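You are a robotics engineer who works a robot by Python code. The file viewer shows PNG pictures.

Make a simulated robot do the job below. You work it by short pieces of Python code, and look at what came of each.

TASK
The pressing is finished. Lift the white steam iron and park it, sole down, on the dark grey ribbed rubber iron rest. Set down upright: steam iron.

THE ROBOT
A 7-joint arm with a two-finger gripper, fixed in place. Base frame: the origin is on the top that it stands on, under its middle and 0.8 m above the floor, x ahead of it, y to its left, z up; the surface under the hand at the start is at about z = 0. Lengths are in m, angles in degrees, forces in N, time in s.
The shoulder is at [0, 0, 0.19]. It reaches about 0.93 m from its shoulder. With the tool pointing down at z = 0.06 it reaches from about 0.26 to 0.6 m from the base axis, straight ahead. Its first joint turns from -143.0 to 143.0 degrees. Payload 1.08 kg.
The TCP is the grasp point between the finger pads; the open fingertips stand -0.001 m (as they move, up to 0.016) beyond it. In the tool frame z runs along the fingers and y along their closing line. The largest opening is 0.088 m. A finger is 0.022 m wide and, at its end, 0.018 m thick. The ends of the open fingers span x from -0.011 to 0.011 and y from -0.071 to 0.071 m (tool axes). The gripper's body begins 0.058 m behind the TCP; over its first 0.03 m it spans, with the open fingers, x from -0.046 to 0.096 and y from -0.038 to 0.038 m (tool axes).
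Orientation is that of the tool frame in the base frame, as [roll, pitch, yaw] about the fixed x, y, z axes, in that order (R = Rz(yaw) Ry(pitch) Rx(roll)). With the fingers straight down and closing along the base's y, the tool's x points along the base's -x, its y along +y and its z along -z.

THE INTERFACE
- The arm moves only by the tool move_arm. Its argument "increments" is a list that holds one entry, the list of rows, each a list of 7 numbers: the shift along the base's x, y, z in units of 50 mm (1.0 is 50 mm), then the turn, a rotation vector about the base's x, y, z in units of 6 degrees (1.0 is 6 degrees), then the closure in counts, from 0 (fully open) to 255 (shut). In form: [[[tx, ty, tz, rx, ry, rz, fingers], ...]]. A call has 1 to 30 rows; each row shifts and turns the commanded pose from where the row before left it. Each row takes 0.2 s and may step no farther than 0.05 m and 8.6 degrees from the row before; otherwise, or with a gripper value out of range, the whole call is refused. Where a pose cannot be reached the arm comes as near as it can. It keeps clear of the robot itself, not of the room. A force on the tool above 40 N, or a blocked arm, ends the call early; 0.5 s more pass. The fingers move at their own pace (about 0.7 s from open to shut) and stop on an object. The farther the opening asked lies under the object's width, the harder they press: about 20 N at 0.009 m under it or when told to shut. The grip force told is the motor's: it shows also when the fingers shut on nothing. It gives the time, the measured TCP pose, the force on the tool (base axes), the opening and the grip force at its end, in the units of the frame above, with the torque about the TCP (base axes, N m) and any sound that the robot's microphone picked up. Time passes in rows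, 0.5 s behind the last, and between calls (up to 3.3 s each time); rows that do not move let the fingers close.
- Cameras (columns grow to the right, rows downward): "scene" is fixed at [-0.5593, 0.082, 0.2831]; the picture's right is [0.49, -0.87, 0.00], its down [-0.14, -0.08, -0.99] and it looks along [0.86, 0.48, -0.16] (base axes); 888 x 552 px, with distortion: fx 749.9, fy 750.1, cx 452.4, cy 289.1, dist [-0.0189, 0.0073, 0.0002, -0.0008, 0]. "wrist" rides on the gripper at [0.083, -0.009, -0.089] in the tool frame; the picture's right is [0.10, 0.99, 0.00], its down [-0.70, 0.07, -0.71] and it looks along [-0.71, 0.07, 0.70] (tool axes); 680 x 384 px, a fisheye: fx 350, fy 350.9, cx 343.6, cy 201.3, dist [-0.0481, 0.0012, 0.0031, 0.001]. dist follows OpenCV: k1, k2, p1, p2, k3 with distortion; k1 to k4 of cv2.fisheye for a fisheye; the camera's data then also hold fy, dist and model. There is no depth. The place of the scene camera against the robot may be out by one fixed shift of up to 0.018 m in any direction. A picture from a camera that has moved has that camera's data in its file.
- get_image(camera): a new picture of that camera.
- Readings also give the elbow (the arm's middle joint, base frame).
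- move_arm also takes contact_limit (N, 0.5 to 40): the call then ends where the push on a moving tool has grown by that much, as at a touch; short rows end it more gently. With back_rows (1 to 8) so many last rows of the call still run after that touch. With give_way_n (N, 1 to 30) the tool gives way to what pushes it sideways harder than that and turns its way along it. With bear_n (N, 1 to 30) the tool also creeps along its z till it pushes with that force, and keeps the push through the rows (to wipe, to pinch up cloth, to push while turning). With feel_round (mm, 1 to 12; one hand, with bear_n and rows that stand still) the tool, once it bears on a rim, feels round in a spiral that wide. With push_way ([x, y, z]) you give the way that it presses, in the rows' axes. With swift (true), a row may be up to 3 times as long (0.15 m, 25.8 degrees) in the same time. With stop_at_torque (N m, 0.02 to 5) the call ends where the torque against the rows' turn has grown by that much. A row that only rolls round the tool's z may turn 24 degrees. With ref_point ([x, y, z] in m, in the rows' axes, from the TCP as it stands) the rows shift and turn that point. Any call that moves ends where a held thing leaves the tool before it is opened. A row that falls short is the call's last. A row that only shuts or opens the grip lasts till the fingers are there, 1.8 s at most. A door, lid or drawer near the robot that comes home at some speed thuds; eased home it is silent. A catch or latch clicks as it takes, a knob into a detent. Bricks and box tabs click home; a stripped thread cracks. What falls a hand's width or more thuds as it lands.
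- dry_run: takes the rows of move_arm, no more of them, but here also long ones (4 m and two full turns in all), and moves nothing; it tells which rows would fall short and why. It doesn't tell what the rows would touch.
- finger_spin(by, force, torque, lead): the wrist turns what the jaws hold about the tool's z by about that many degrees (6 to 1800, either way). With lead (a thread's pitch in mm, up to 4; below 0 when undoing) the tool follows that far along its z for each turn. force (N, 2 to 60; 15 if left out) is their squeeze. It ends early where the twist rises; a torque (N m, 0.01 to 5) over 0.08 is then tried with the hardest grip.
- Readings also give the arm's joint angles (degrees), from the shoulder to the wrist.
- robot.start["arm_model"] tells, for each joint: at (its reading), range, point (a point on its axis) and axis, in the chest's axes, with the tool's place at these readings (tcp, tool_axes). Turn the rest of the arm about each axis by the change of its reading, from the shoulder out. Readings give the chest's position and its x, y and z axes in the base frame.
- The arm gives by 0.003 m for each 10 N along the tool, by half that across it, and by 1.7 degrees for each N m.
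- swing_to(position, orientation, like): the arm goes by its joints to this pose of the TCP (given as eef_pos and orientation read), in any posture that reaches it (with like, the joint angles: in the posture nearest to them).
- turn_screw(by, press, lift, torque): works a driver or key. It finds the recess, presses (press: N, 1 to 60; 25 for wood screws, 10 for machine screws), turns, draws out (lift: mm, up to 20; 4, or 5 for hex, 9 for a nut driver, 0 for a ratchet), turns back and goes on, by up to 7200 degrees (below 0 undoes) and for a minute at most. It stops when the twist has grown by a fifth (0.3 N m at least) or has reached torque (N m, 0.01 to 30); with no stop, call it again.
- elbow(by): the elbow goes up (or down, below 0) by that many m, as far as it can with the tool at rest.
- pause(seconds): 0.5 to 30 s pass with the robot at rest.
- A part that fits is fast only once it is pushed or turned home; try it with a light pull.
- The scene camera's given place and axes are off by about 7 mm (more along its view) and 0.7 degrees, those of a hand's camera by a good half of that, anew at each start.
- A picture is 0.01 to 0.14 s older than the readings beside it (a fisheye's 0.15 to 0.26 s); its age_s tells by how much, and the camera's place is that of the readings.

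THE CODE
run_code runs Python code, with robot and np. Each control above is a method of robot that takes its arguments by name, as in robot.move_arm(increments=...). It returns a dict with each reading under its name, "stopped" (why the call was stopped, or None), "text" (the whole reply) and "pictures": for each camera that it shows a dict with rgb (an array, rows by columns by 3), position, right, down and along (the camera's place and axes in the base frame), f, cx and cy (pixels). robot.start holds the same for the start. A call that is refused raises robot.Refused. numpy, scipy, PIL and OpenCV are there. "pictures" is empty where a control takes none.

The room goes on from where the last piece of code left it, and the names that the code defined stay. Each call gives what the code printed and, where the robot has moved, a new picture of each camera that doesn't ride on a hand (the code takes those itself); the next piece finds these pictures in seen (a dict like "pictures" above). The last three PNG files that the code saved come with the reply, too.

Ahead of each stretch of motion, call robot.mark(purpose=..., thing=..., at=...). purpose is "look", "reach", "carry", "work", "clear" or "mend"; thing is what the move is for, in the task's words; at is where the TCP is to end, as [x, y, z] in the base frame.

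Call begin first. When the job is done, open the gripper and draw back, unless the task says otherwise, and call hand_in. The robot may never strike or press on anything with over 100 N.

Request:
begin()

```text
The code runs in /workdir/runs/start0.
time: 0.0
eef_pos: [-0.0214, 0.5173, 0.2617]
orientation: [180.0, 0.1, 179.9]
ft_force: [0.2, -0.2, 0.2]
ft_torque: [-0.01, 0.0, -0.01]
gripper_width: 0.0879
grip_force: 0.1
joint angles: [-75.1, 16.9, -12.0, 10.3, 15.1, 28.6, 93.0]
elbow: [-0.0166, 0.3356, 0.5258]
chest position: [0.0003, -0.0, 0.2752]
chest axes: [[1.0, 0.0, 0.0], [0.0, 1.0, 0.0], [0.0, 0.0, 1.0]]
at 0 s; pictures: scene
```

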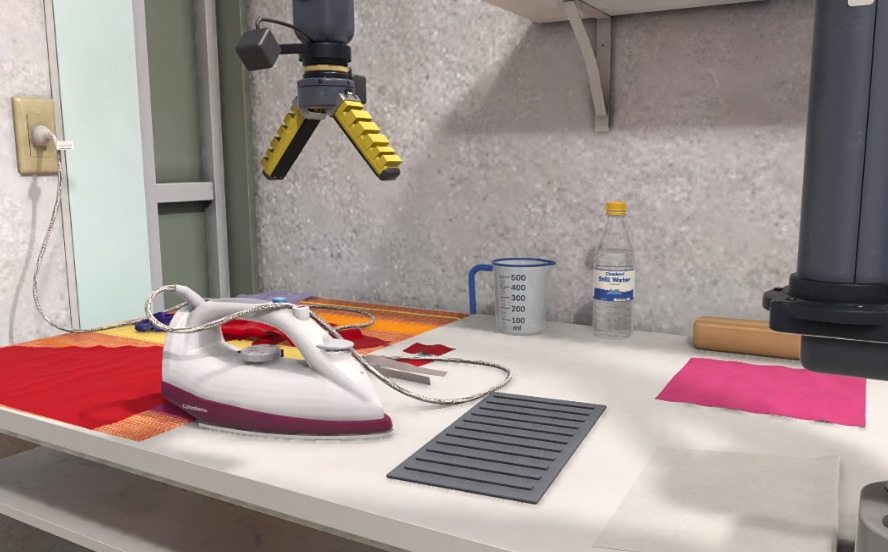

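```python
from PIL import Image
import cv2
print(robot.start.keys())
print(robot.start['arm_model'])
s=robot.get_image(camera='scene'); w=robot.get_image(camera='wrist')
print(s.keys())
S=s['pictures']['scene']; W=w['pictures']['wrist']
for P in (S,W): print({k:v for k,v in P.items() if k!='rgb'})
Image.fromarray(S['rgb']).resize((1776,1104),Image.LANCZOS).save('s0.png')
Image.fromarray(W['rgb']).resize((1360,768),Image.LANCZOS).save('w0.png')
Image.fromarray(S['rgb']).crop((120,250,540,470)).resize((1680,880),Image.LANCZOS).save('s0c.png')
```

```text
dict_keys(['stopped', 'text', 'time', 'eef_pos', 'orientation', 'ft_force', 'ft_torque', 'gripper_width', 'grip_force', 'joint angles', 'elbow', 'chest position', 'chest axes', 'pictures', 'arm_model'])
{'at': [-75.07, 16.86, -12.04, 10.28, 15.06, 28.65, 93.02], 'range': [[-141.0, 141.0], [-24.0, 37.0], [-36.0, 36.0], [-17.0, 37.0], [-164.0, 164.0], [-39.0, 39.0], [-172.0, 172.0]], 'point': [[0.0, 0.0, -0.085], [0.0122, 0.0458, 0.1003], [0.023, 0.1316, 0.1707], [-0.0125, 0.334, 0.2485], [-0.0155, 0.3899, 0.2445], [-0.0222, 0.5172, 0.1612], [-0.0222, 0.5172, 0.1012]], 'axis': [[0.0, 0.0, -1.0], [-2.8988, 0.7727, 0.0], [0.3271, 1.2273, -1.5449], [-3.8534, -0.2776, -1.0365], [-0.0527, 0.9961, -0.0709], [-2.9958, -0.1584, 0.0001], [0.0, -0.0003, -1.0]], 'slides': [False, False, False, False, False, False, False], 'tcp': [-0.0222, 0.5172, -0.0137], 'tool_axes': [[-1.0, -0.0001, 0.0], [-0.0001, 1.0, -0.0003], [0.0, -0.0003, -1.0]]}
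dict_keys(['stopped', 'text', 'taken', 'pictures'])
{'position': array([-0.5593,  0.082 ,  0.2831]), 'right': array([ 0.4855, -0.8742,  0.    ]), 'down': array([-0.1373, -0.0763, -0.9876]), 'along': array([ 0.8634,  0.4795, -0.1571]), 'f': 749.9, 'cx': 452.4, 'cy': 289.1, 'fy': 750.1, 'dist': array([-0.0189,  0.0073,  0.0002, -0.0008,  0.    ]), 'model': 'radial', 'age_s': 0.021}
{'position': array([-0.106 ,  0.5083,  0.3505]), 'right': array([-1.037e-01,  9.946e-01, -5.000e-04]), 'down': array([0.7016, 0.0735, 0.7088]), 'along': array([ 0.7049,  0.0732, -0.7054]), 'f': 350.0, 'cx': 343.6, 'cy': 201.3, 'fy': 350.9, 'dist': array([-0.0481,  0.0012,  0.0031,  0.001 ]), 'model': 'fisheye', 'age_s': 0.227}
at 0 s; pictures: s0.png, w0.png, s0c.png
```

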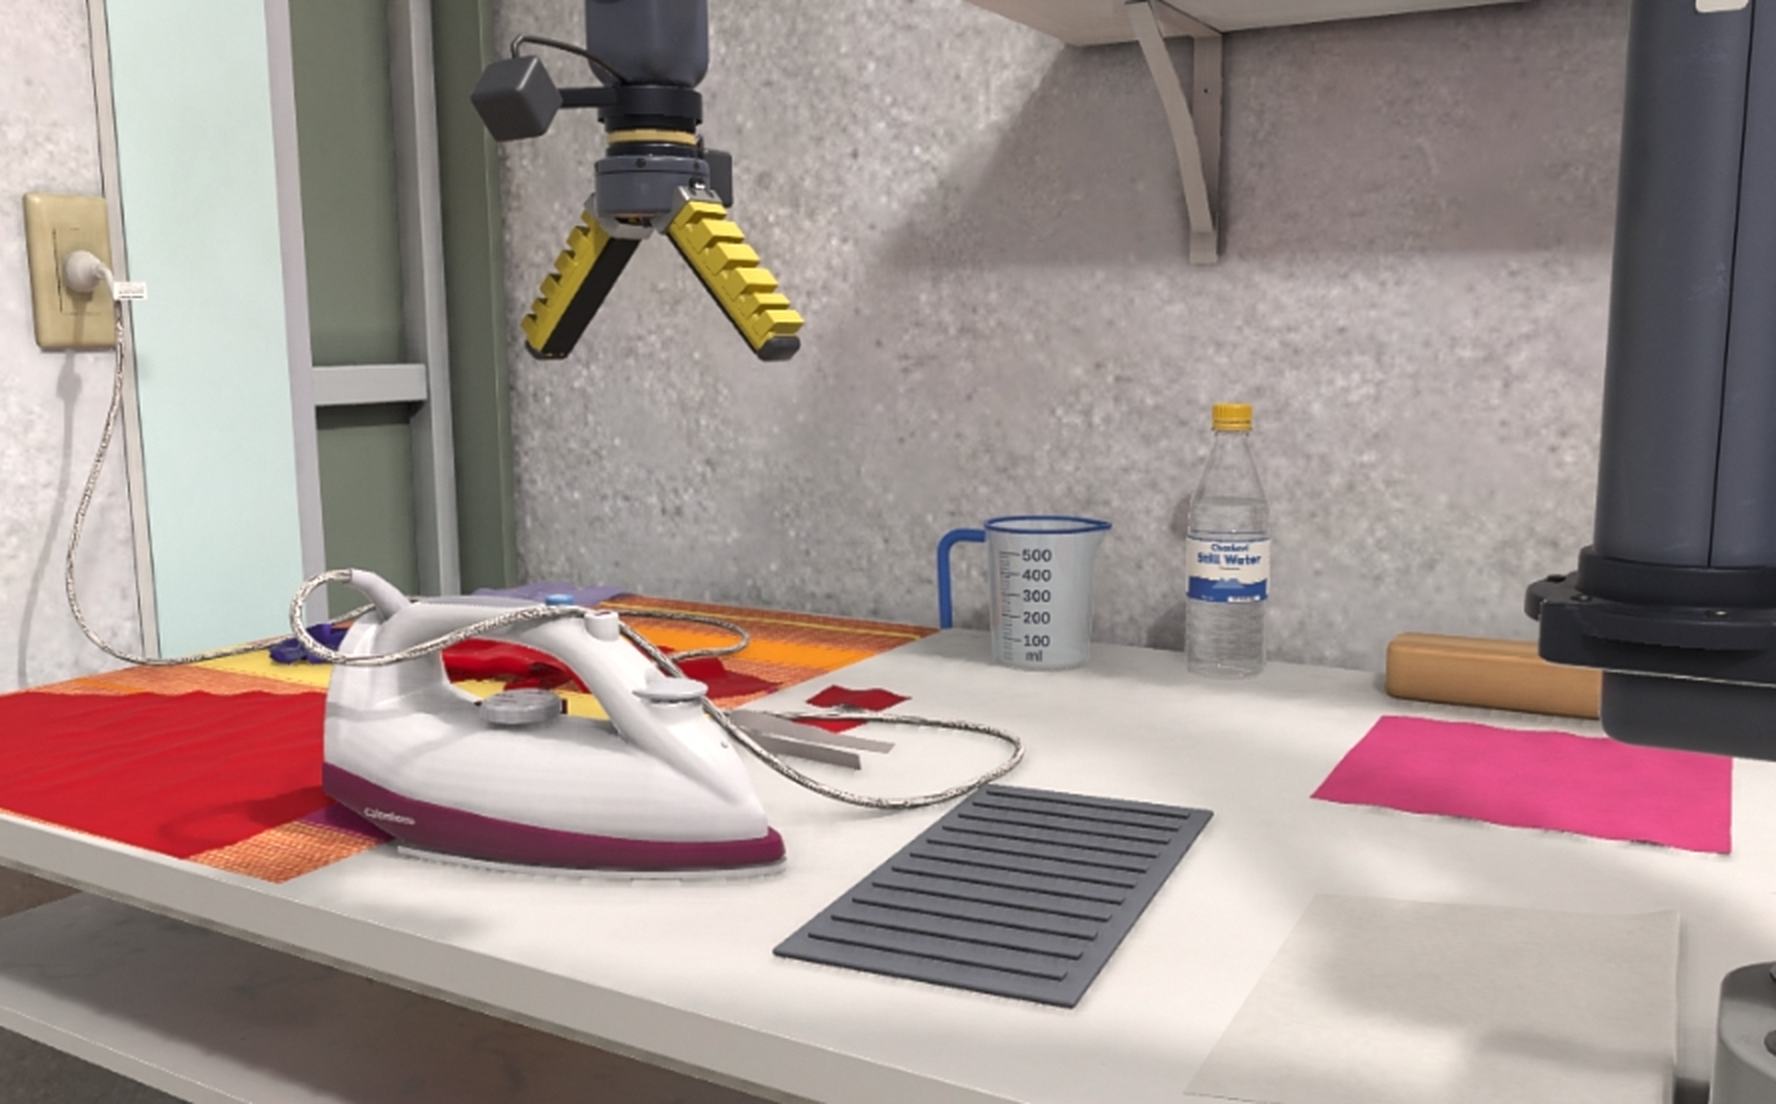

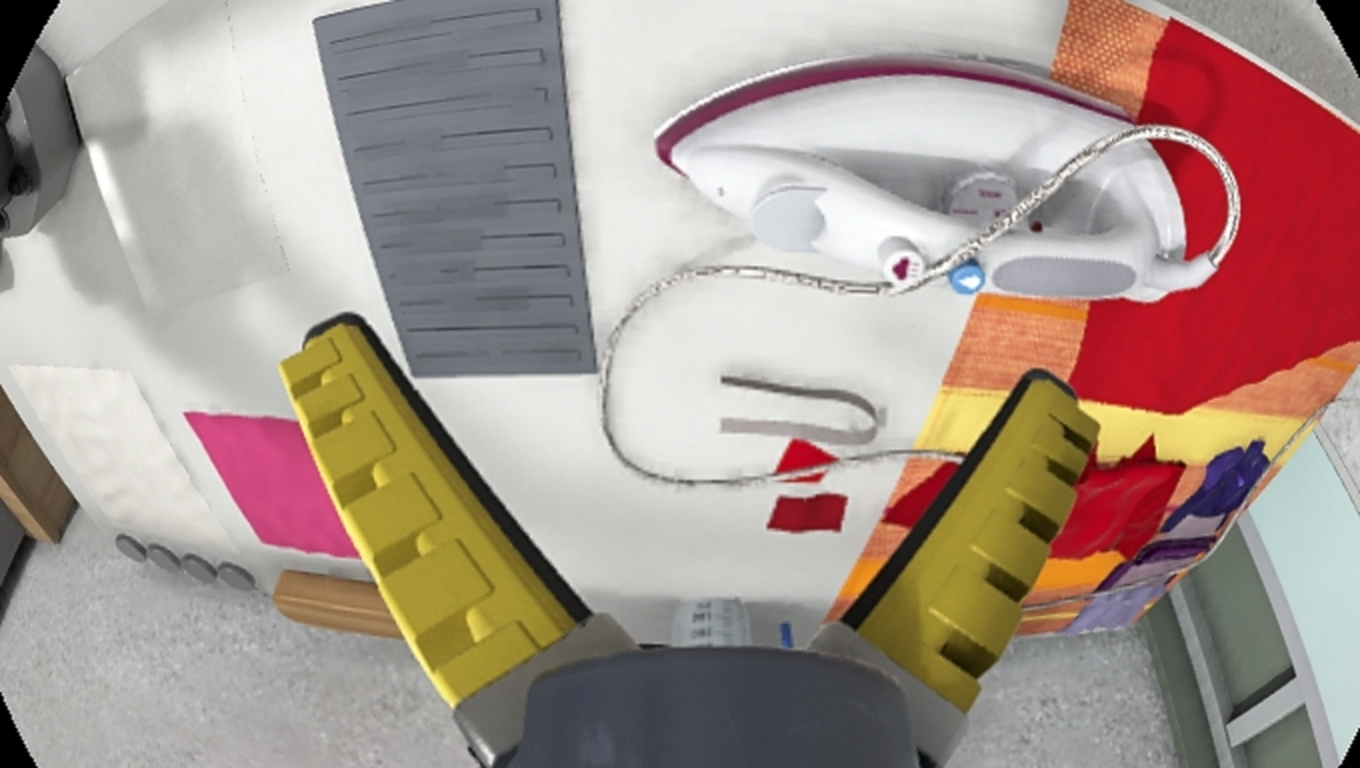

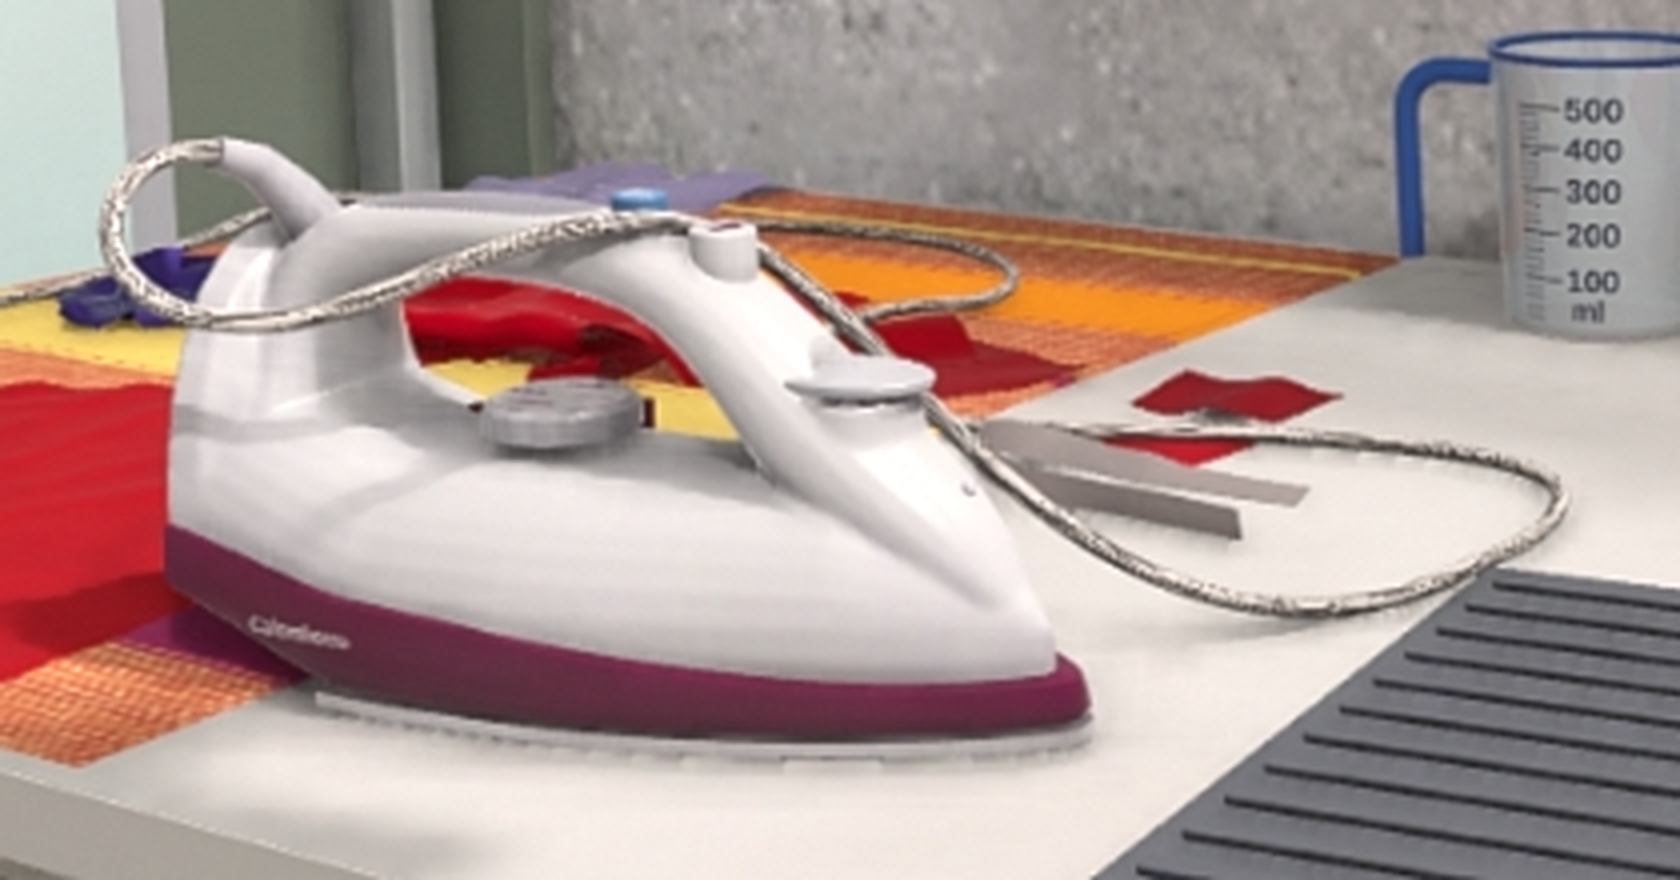

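```python
def K_(P): return np.array([[P['f'],0,P['cx']],[0,P['fy'],P['cy']],[0,0,1.]])
def Rm(P): return np.stack([P['right'],P['down'],P['along']],1)
def ray(P,u,v):
    p=np.array([[[u,v]]],float)
    if P['model']=='fisheye': n=cv2.fisheye.undistortPoints(p,K_(P),np.array(P['dist']))[0,0]
    else: n=cv2.undistortPoints(p,K_(P),np.array(P['dist']))[0,0]
    d=Rm(P)@np.array([n[0],n[1],1]); return d/np.linalg.norm(d)
def onz(P,u,v,z=0):
    d=ray(P,u,v); o=P['position']; return o+d*(z-o[2])/d[2]
def proj(P,X):
    X=np.atleast_2d(np.array(X,float)); c=(X-P['position'])@Rm(P)
    if P['model']=='fisheye':
        r=np.hypot(c[:,0],c[:,1]); th=np.arctan2(r,c[:,2]); k=P['dist']
        td=th*(1+k[0]*th**2+k[1]*th**4+k[2]*th**6+k[3]*th**8)
        return np.stack([P['f']*td*c[:,0]/np.maximum(r,1e-9)+P['cx'],P['fy']*td*c[:,1]/np.maximum(r,1e-9)+P['cy']],1)
    return cv2.projectPoints(c,np.zeros(3),np.zeros(3),K_(P),np.array(P['dist']))[0][:,0]
def tri(*obs):
    A=np.zeros((3,3));b=np.zeros(3);L=[]
    for P,u,v in obs:
        d=ray(P,u,v);M=np.eye(3)-np.outer(d,d);A+=M;b+=M@P['position'];L.append((M,P['position']))
    X=np.linalg.solve(A,b); return X,[float(np.linalg.norm(M@(X-o))) for M,o in L]
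def crop(P,box,sc,name,grid=10,pts=None):
    from PIL import ImageDraw
    im=Image.fromarray(P['rgb']).crop(box).resize(((box[2]-box[0])*sc,(box[3]-box[1])*sc),Image.BICUBIC)
    d=ImageDraw.Draw(im)
    if grid:
        for u in range((box[0]//grid+1)*grid,box[2],grid):
            x=(u-box[0]+.5)*sc; d.line([(x,0),(x,8)],fill='blue'); 
            if u%(2*grid)==0:d.text((x-8,9),str(u),fill='blue')
        for v in range((box[1]//grid+1)*grid,box[3],grid):
            y=(v-box[1]+.5)*sc; d.line([(0,y),(8,y)],fill='blue'); d.text((10,y-5),str(v),fill='blue')
    if pts is not None:
        for u,v in proj(P,pts):
            x=(u-box[0]+.5)*sc;y=(v-box[1]+.5)*sc; d.ellipse([x-2,y-2,x+2,y+2],fill='lime')
    im.save(name)
np.set_printoptions(precision=4,suppress=True)
print('rest scene',[onz(S,u/2,v/2,0.003) for u,v in [(774,952),(1074,1005),(1213,811),(983,786)]])
print('rest wrist',[onz(W,u/2,v/2,0.003) for u,v in [(314,19),(412,376),(596,373)]])
print('corner',tri((S,1213/2,811/2),(W,412/2,376/2)),tri((S,983/2,786/2),(W,596/2,373/2)),tri((S,1074/2,1005/2),(W,314/2,19/2)))
print('blue',tri((S,120+640/4,250+195/4),(W,967/2,279/2)))
print('white btn',tri((S,120+723/4,250+229/4),(W,903/2,269/2)))
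print('cap',tri((S,120+862/4,250+374/4),(W,788/2,217/2)))
print('nozzle',tri((S,120+968/4,250+489/4),(W,721/2,191/2)))
print('grommet',tri((S,120+222/4,250+152/4),(W,1214/2,259/2)))
print('tip',tri((S,120+1090/4,250+705/4),(W,656/2,140/2)))
crop(W,(310,10,630,170),5,'w0c.png')
```

```text
rest scene [array([-0.013 ,  0.4547,  0.003 ]), array([0.0022, 0.3112, 0.003 ]), array([0.2903, 0.3415, 0.003 ]), array([0.2694, 0.4854, 0.003 ])]
rest wrist [array([-0.0273,  0.315 ,  0.003 ]), array([0.235 , 0.3445, 0.003 ]), array([0.2194, 0.4797, 0.003 ])]
corner (array([0.2427, 0.3358, 0.0087]), [0.012234815290963402, 0.012234815290963394]) (array([0.2227, 0.4726, 0.0112]), [0.010829392019631633, 0.010829392019631586]) (array([-0.0227,  0.3093,  0.0084]), [0.009123120124344478, 0.009123120124344483])
blue (array([0.0241, 0.6198, 0.1501]), [0.006774755676195681, 0.006774755676195607])
white btn (array([0.0298, 0.5973, 0.1415]), [0.007052099770530182, 0.007052099770530133])
cap (array([0.035 , 0.5578, 0.1055]), [0.007593026165845494, 0.007593026165845571])
nozzle (array([0.0427, 0.5318, 0.0759]), [0.008607158255542119, 0.008607158255542193])
grommet (array([-0.0177,  0.724 ,  0.1612]), [0.004504369703382869, 0.004504369703382979])
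tip (array([0.0458, 0.4994, 0.0219]), [0.010642636221517428, 0.010642636221517501])
at 0 s; pictures: w0c.png
```

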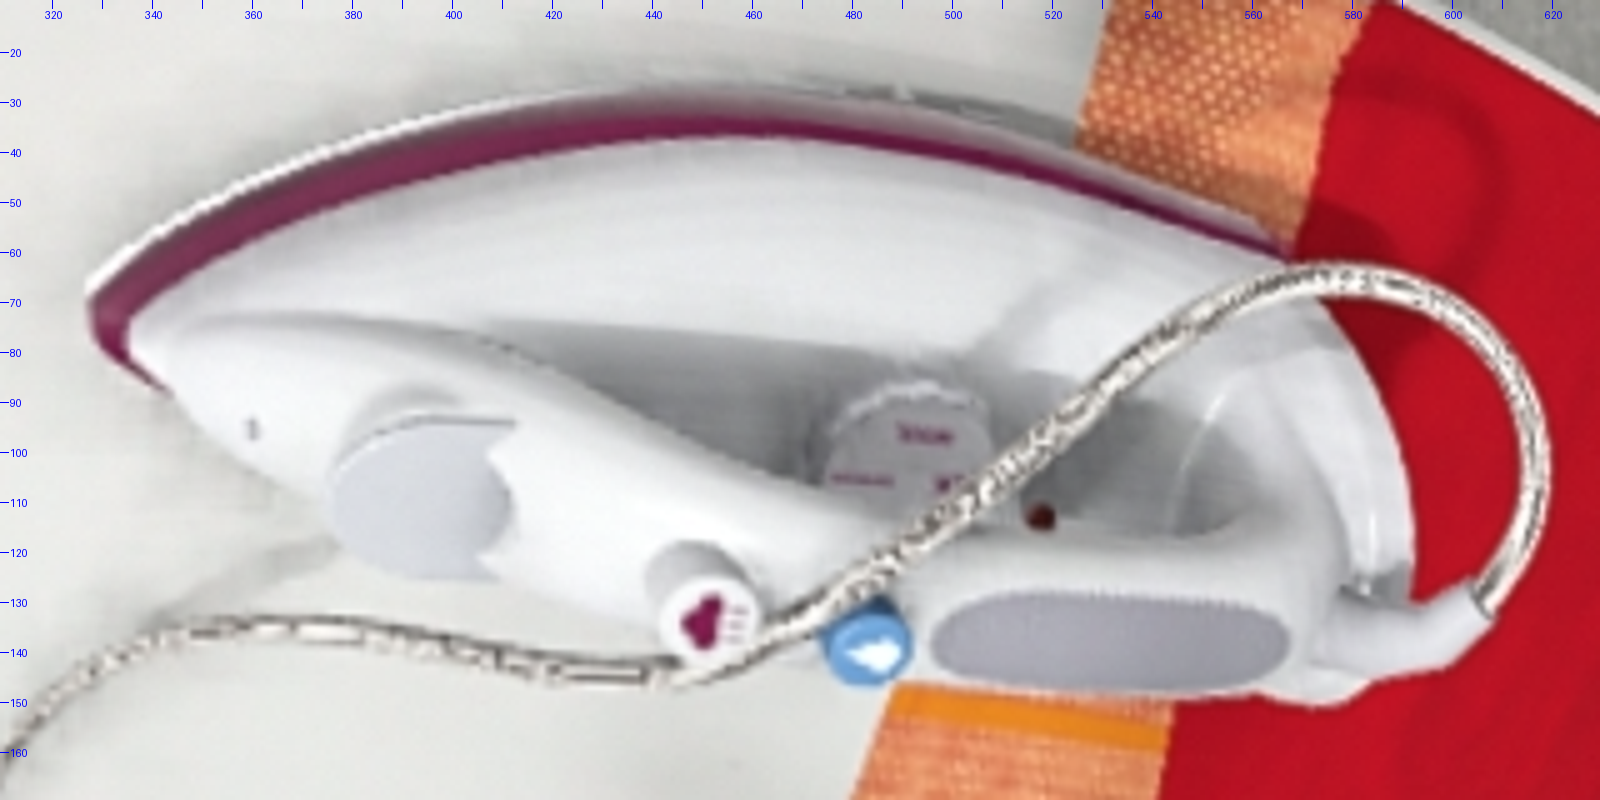

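```python
crop(S,(230,0,420,200),6,'a.png')
crop(S,(370,330,888,552),3,'b.png')
crop(W,(0,0,450,300),4,'c.png')
```

```text
at 0 s; pictures: a.png, b.png, c.png
```

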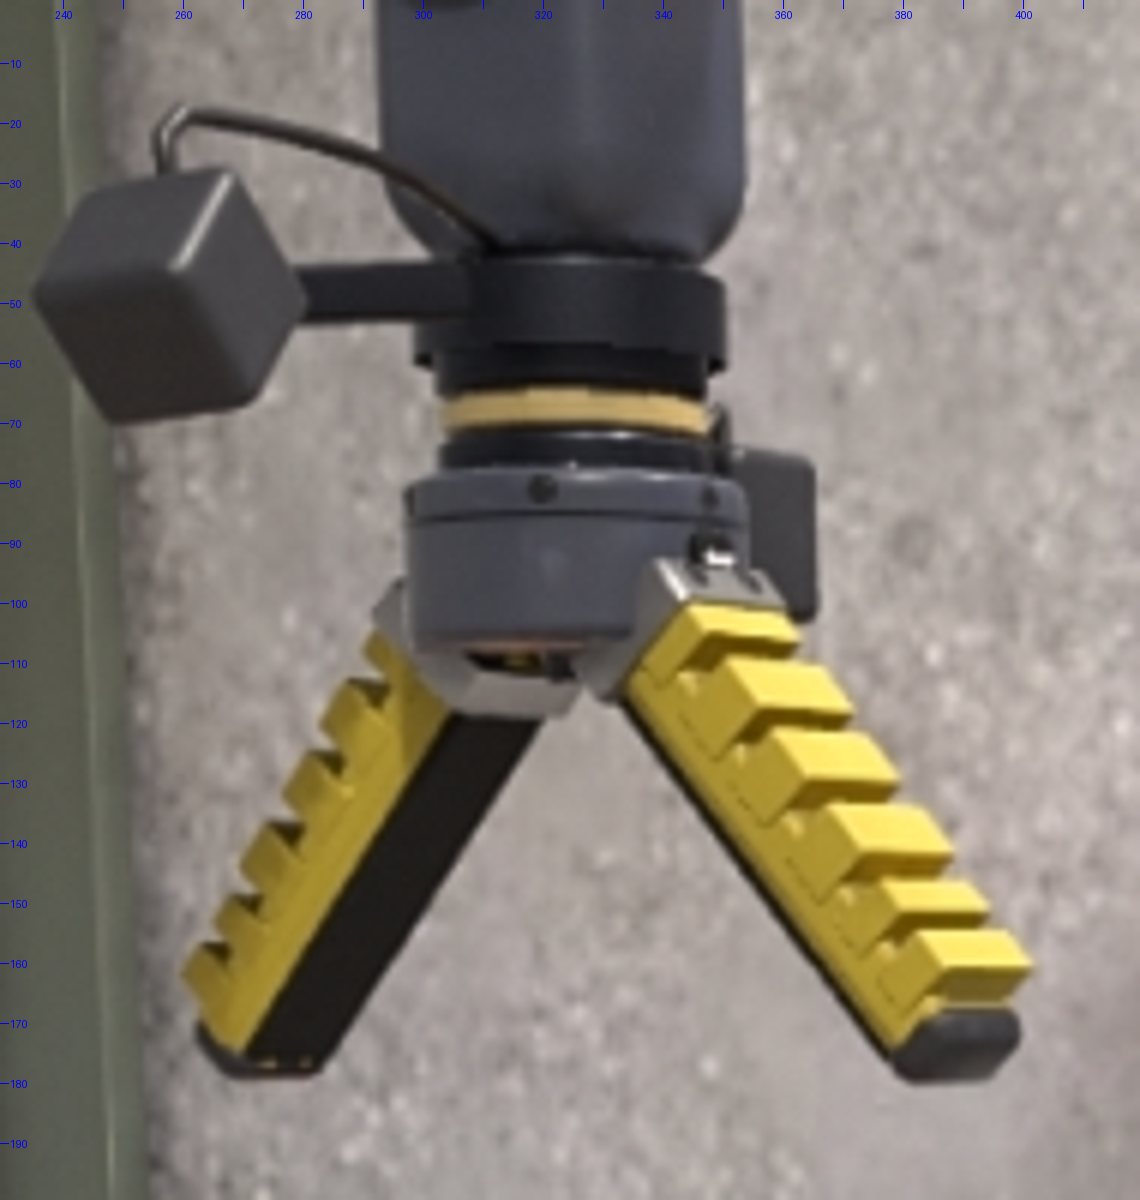

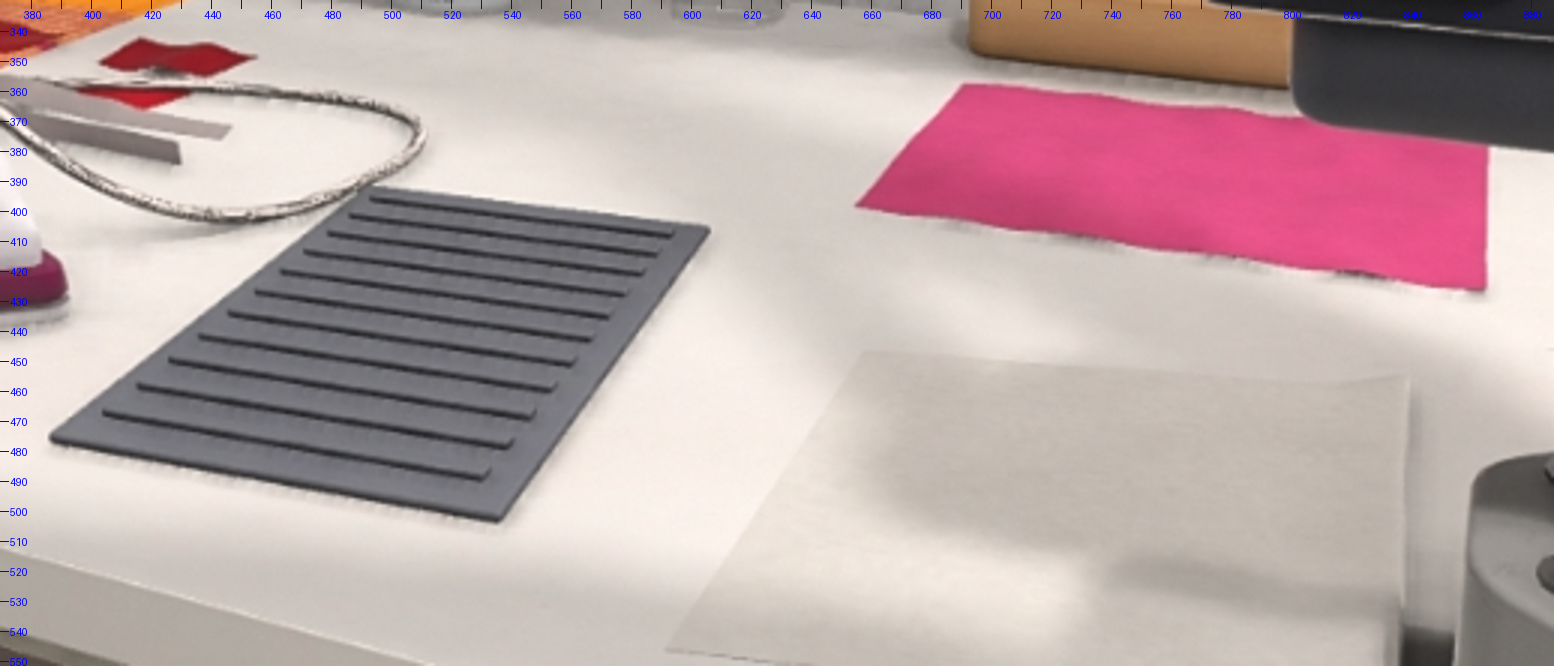

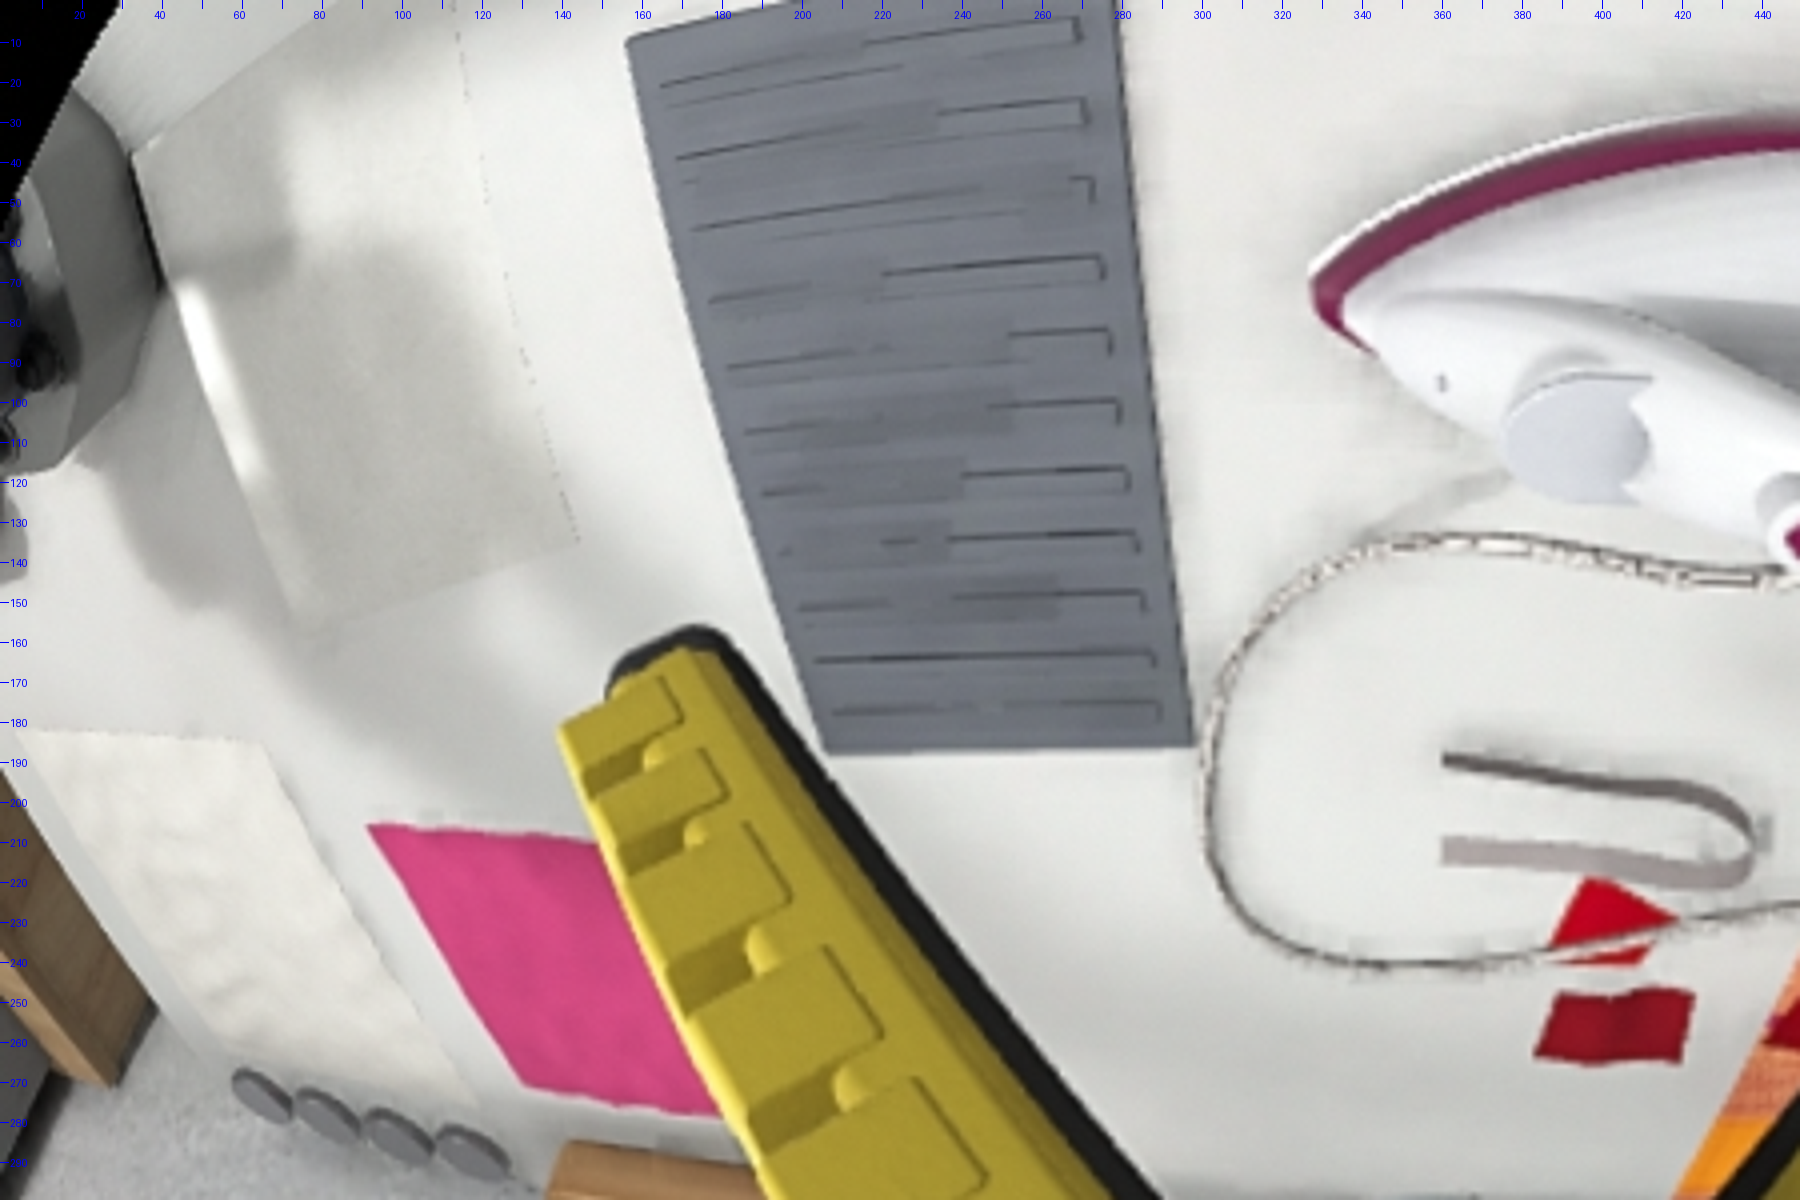

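```python
from scipy.optimize import least_squares
from scipy.spatial.transform import Rotation as Ro
def adj(P,dp,dr):
    Q=dict(P); R=Rm(P); Q['position']=P['position']+R@dp; R2=R@Ro.from_rotvec(dr).as_matrix()
    Q['right'],Q['down'],Q['along']=R2.T; return Q
M={'A':((606.2,405.2),(206,188),.004),'B':((491.5,391.5),(298.3,186),.004),'C':((536.5,501.8),(156,9.3),.004),
'paper':((657.2,446.5),(144.5,135),.001),'pink':((865.2,426.2),(91.2,205.7),.002),'scrap':((455.2,348.5),(383,263.2),.002),
'tw1':((429.5,380.5),(360,189.3),None),'tw2':((446,373.5),(360,212),None),
'blue':((279.5,298.3),(483.2,139),None),'wb':((300.3,306.8),(451.3,134),None),'cap':((335,343),(393.6,108),None),'noz':((361.5,371.7),(360,95.3),None),'grom':((175,287.5),(606,129.3),None)}
tcp0=np.array(robot.start['eef_pos'])
def res(x,ret=False):
    S2=adj(S,x[:3],x[3:6]);W2=adj(W,x[6:9],x[9:12]); r=[*x[:3]/.012,*x[3:6]/.008,*x[6:9]/.0025,*x[9:12]/.0045]; out={}
    for k,(a,b,z) in M.items():
        X,_=tri((S2,*a),(W2,*b)); out[k]=X
        r+=list((proj(S2,X)[0]-a)/.7)+list((proj(W2,X)[0]-b)/.7)
        if z is not None:r.append((X[2]-z)/.0015)
    h=x[12]
    r+=list((proj(S2,tcp0+[0,h,.001])[0]-(275,179))/1.5)+list((proj(S2,tcp0+[0,-h,.001])[0]-(387.5,179.8))/1.5)
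    r+=list((proj(S2,tcp0+[0,0,x[13]])[0]-(325.2,68))/.7)
    return (S2,W2,out) if ret else np.array(r)
x0=np.zeros(14);x0[12]=.055;x0[13]=.1
f=least_squares(res,x0,x_scale=.01);print(f.x,f.cost);print(f.fun)
cal=f.x.copy()
S2,W2,out=res(f.x,True)
for k,v in out.items():print(k,v)
print('D',onz(S2,386.2,474.8,.004))
```

```text
[-0.0002  0.0064  0.0058 -0.0087 -0.0136  0.0061 -0.0007  0.0011 -0.0007
 -0.0041 -0.0054  0.0006  0.0639  0.0975] 5.853328320683883
[-0.0196  0.5295  0.482  -1.0813 -1.7034  0.761  -0.2899  0.422  -0.281
 -0.9089 -1.2033  0.1278 -0.1243  0.131  -0.0816  0.063  -0.0807 -0.0582
  0.062  -0.0282  0.0187  0.504  -0.2518  0.1776 -0.1642  0.0996  0.0026
 -0.1445  0.1464 -0.0959  0.0527 -0.1443  0.195  -0.3332  0.1079 -0.2122
 -0.1271 -0.3118  0.2331 -0.1947  0.2236 -0.1978  0.0099  0.0178  0.0294
 -0.0251 -0.6614  0.412  -0.4797  0.453   0.0271  0.0112  0.0344 -0.0314
  0.2932 -0.0266  0.3243 -0.2121  0.6485 -0.1501  0.6517 -0.4826  0.036
  0.0086  0.0414 -0.0563 -0.3774 -0.1518 -0.4229  0.057   0.2303  0.0557
  0.1916 -0.2169 -0.1186  0.004 ]
A [0.2386 0.34   0.0039]
B [0.2212 0.4769 0.0048]
C [-0.0263  0.3109  0.004 ]
paper [0.1485 0.2584 0.0008]
pink [0.3062 0.081  0.0018]
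scrap [0.3952 0.6261 0.0017]
tw1 [0.2154 0.5607 0.0083]
tw2 [0.266  0.567  0.0034]
blue [0.0303 0.6311 0.1367]
wb [0.0348 0.6066 0.1289]
cap [0.0374 0.5638 0.0944]
noz [0.044  0.5366 0.0657]
grom [-0.0096  0.7448  0.1457]
D [-0.0403  0.4491  0.004 ]
at 0 s; pictures: none, as the robot has not moved
```

```python
crop(S2,(135,270,405,445),6,'a.png')
def ortho(P,z,xr,yr,name,res_=0.0004,pts=None):
    from PIL import ImageDraw
    xs=np.arange(xr[0],xr[1],res_);ys=np.arange(yr[0],yr[1],res_)
    X,Y=np.meshgrid(xs,ys,indexing='ij')
    uv=proj(P,np.stack([X.ravel(),Y.ravel(),np.full(X.size,z)],1)).reshape(*X.shape,2).astype(np.float32)
    im=Image.fromarray(cv2.remap(P['rgb'],uv[...,0],uv[...,1],cv2.INTER_CUBIC));d=ImageDraw.Draw(im,'RGBA')
    for x in np.arange(np.ceil(xr[0]/.05)*.05,xr[1],.05):
        r=(x-xr[0])/res_;d.line([(0,r),(len(ys),r)],fill=(0,0,255,70));d.text((2,r),'x%.2f'%x,fill='blue')
    for y in np.arange(np.ceil(yr[0]/.05)*.05,yr[1],.05):
        c=(y-yr[0])/res_;d.line([(c,0),(c,len(xs))],fill=(0,0,255,70));d.text((c,2),'y%.2f'%y,fill='blue')
    if pts is not None:
        for p in pts:
            r=(p[0]-xr[0])/res_;c=(p[1]-yr[0])/res_;d.ellipse([c-2,r-2,c+2,r+2],fill='lime')
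    im.save(name)
ortho(W2,0.005,(-.1,.35),(.28,.85),'b.png')
ortho(W2,0.128,(-.1,.12),(.5,.8),'c.png',.00025)
```

```text
at 0 s; pictures: a.png, b.png, c.png
```

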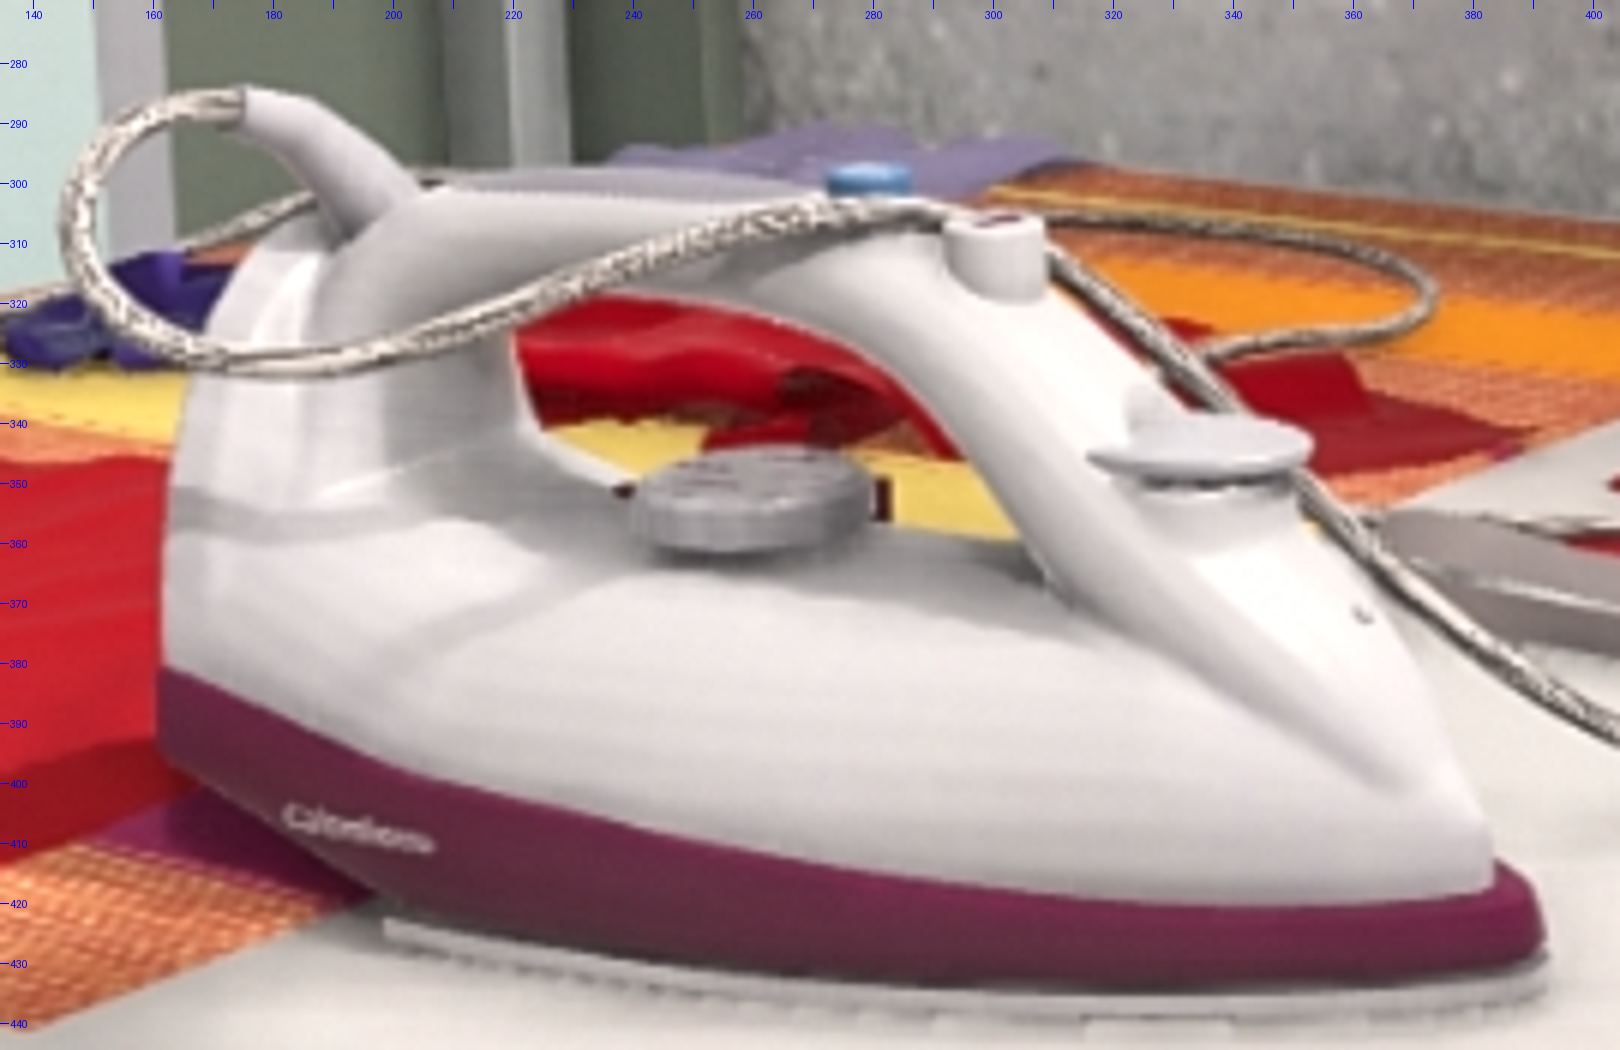

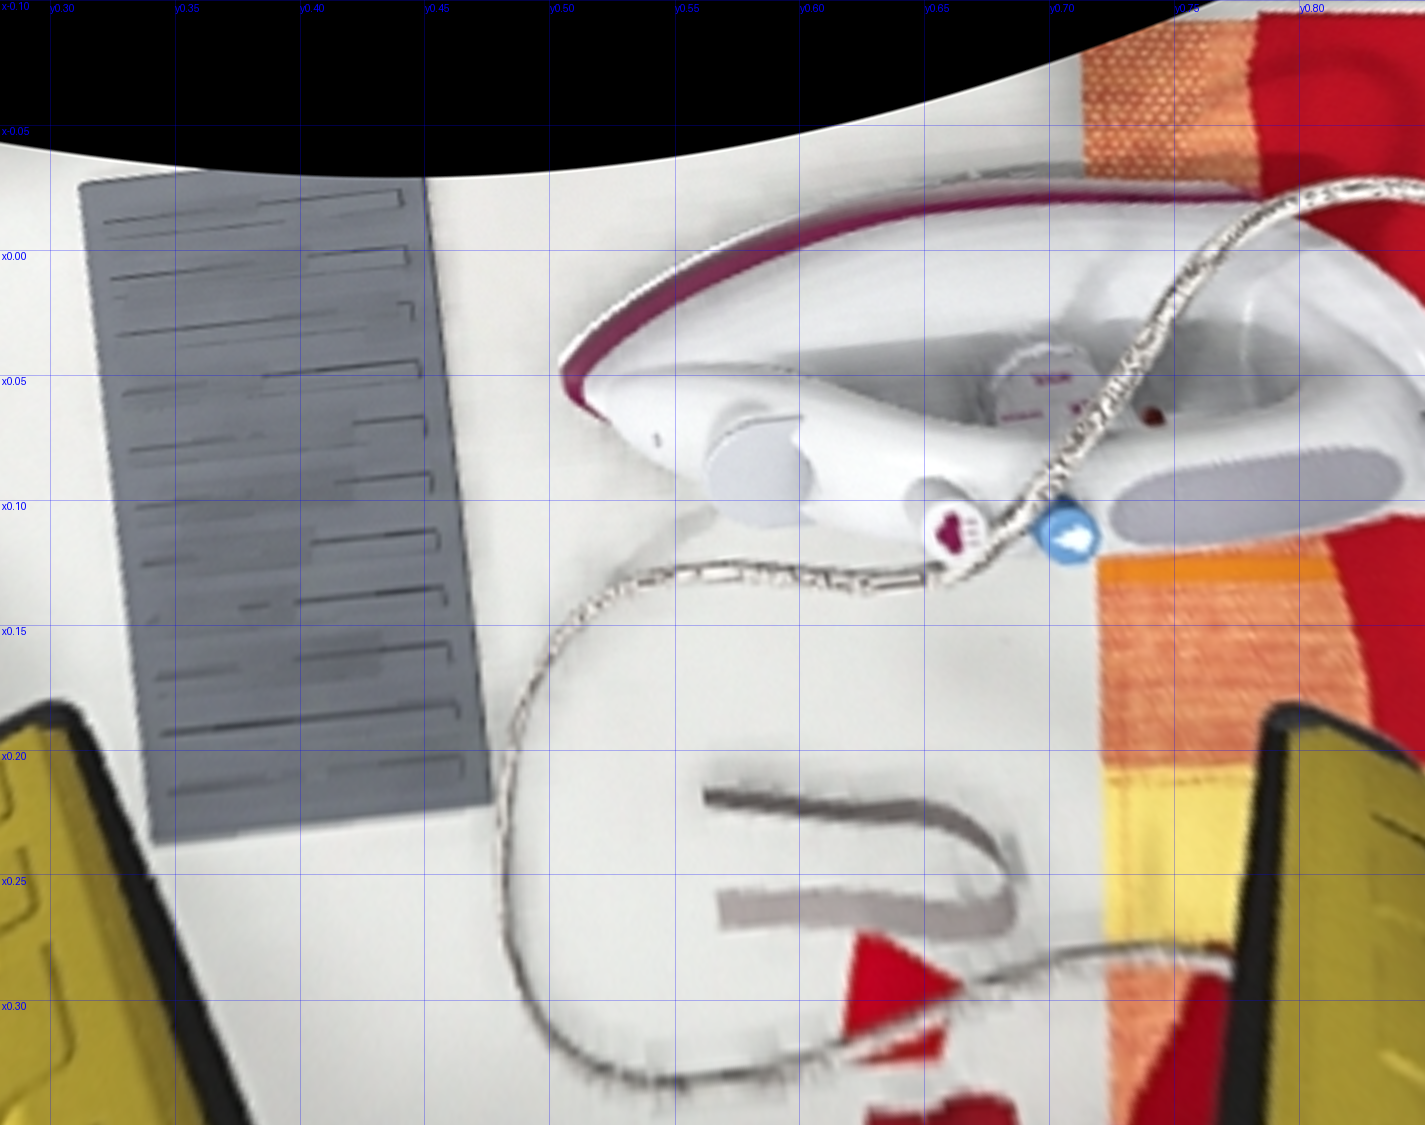

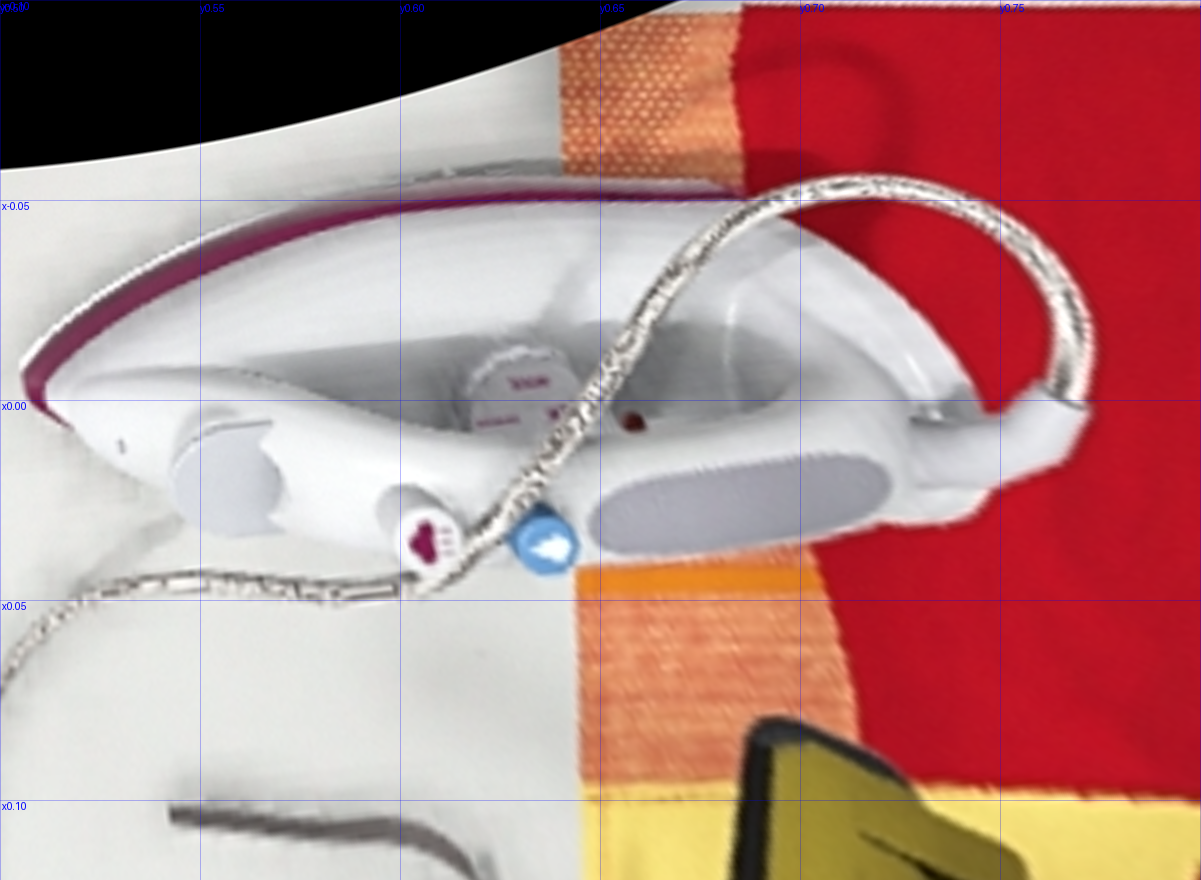

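```python
from scipy.interpolate import splprep,splev
def sp(p,n=600):
    p=np.array(p,float);t,_=splprep(p.T,s=0,k=3);return np.array(splev(np.linspace(0,1,n),t)).T
cs=[(135+u/6-.5,270+v/6-.5) for u,v in [(240,106),(160,118),(100,165),(77,230),(100,295),(170,345),(280,363),(400,350),(500,317),(600,277),(700,240),(800,215),(900,210),(945,216)]]
cw=[(310+u/5-.5,10+v/5-.5) for u,v in [(1487,597),(1525,530),(1532,450),(1500,360),(1430,298),(1340,277),(1250,298),(1160,352),(1080,415),(1000,478),(920,540),(840,595),(770,635)]]
CS=sp(cs)
ang=np.radians(8.3); ax=np.array([-np.sin(ang),np.cos(ang),0]); lat=np.array([np.cos(ang),np.sin(ang),0]); tip=np.array([.049,.504,0])
def loc(X): return np.array([(X-tip)@ax,(X-tip)@lat,X[2]])
for i,q in enumerate(cw):
    e=np.array([tri((S2,*p),(W2,*q))[1][0] for p in CS]); 
    js=[j for j in range(len(e)) if e[j]==e[max(0,j-15):j+15].min() and e[j]<.002]
    print(i,[ (j,loc(tri((S2,*CS[j]),(W2,*q))[0])) for j in js])
for k in ['blue','wb','cap','noz','grom']:print(k,loc(out[k]))
print('lamp',loc(tri((S2,238.2,351.3),(W2,517.7,113))[0]))
for z in (.128,.132,.135):print(z,'pad',loc(onz(W2,495.5,138,z)),loc(onz(W2,567.5,138,z)))
def onplane(P,u,v,off=0):
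    d=ray(P,u,v);o=P['position'];return o+d*((tip+lat*off-o)@lat)/(d@lat)
for n,p in dict(top1=(240,297.3),top2=(265,299.5),bot1=(240,318.5),bot2=(262,321.5),bot3=(280,329),inner=(220,325),dial=(260,347),tip=(392,430)).items():print(n,loc(onplane(S2,*p)))
print('sole rear',loc(onz(S2,198.5,425.5,0)),'sole side',[loc(onz(S2,u,v,0)) for u,v in[(240,432.5),(290,437),(340,438),(380,435)]])
print('handle side', loc(onz(W2,530,116.5,.118)),loc(onz(W2,530,149,.125)),loc(onz(W2,500,147,.125)))
```

```text
0 [(3, array([ 0.2476, -0.0241,  0.1462])), (177, array([0.3041, 0.0086, 0.0938]))]
1 [(40, array([ 0.2509, -0.0387,  0.1462])), (138, array([ 0.2893, -0.0193,  0.1111]))]
2 [(68, array([ 0.2485, -0.0528,  0.1432])), (113, array([ 0.2663, -0.0448,  0.1265]))]
3 [(54, array([ 0.2261, -0.0711,  0.1504])), (125, array([ 0.2502, -0.0613,  0.1263]))]
4 [(15, array([ 0.2005, -0.0816,  0.1576])), (164, array([ 0.2373, -0.0665,  0.1166]))]
5 [(213, array([ 0.2202, -0.0647,  0.1104]))]
6 [(271, array([ 0.2023, -0.0572,  0.1092]))]
7 [(338, array([ 0.1836, -0.0462,  0.1129]))]
8 [(402, array([ 0.1661, -0.0363,  0.1202]))]
9 [(461, array([ 0.15  , -0.027 ,  0.1269]))]
10 [(514, array([ 0.1361, -0.0171,  0.131 ]))]
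11 [(562, array([ 0.1238, -0.0067,  0.1316]))]
12 [(599, array([0.1145, 0.0025, 0.1294]))]
blue [ 0.1285 -0.0002  0.1367]
wb [0.1036 0.0007 0.1289]
cap [ 0.0609 -0.0029  0.0944]
noz [ 0.0329 -0.0002  0.0657]
grom [ 0.2468 -0.0232  0.1457]
lamp [0.1941 0.0126 0.0703]
0.128 pad [0.1439 0.0047 0.128 ] [0.2201 0.0012 0.128 ]
0.132 pad [0.1417 0.0019 0.132 ] [ 0.2167 -0.0015  0.132 ]
0.135 pad [ 0.1402 -0.0003  0.135 ] [ 0.2141 -0.0036  0.135 ]
top1 [ 0.1793 -0.      0.1348]
top2 [ 0.147  -0.      0.1343]
bot1 [ 0.1808 -0.      0.1112]
bot2 [ 0.1523 -0.      0.1099]
bot3 [0.1298 0.     0.1033]
inner [ 0.2082 -0.      0.102 ]
dial [ 0.1566 -0.      0.0814]
tip [-0.0002 -0.      0.0072]
sole rear [ 0.2103 -0.0424  0.    ] sole side [array([ 0.1548, -0.0444,  0.    ]), array([ 0.098 , -0.0373,  0.    ]), array([ 0.0482, -0.0219,  0.    ]), array([0.0137, 0.0001, 0.    ])]
handle side [ 0.1781 -0.0123  0.118 ] [0.1839 0.0175 0.125 ] [0.1521 0.0162 0.125 ]
at 0 s; pictures: none, as the robot has not moved
```

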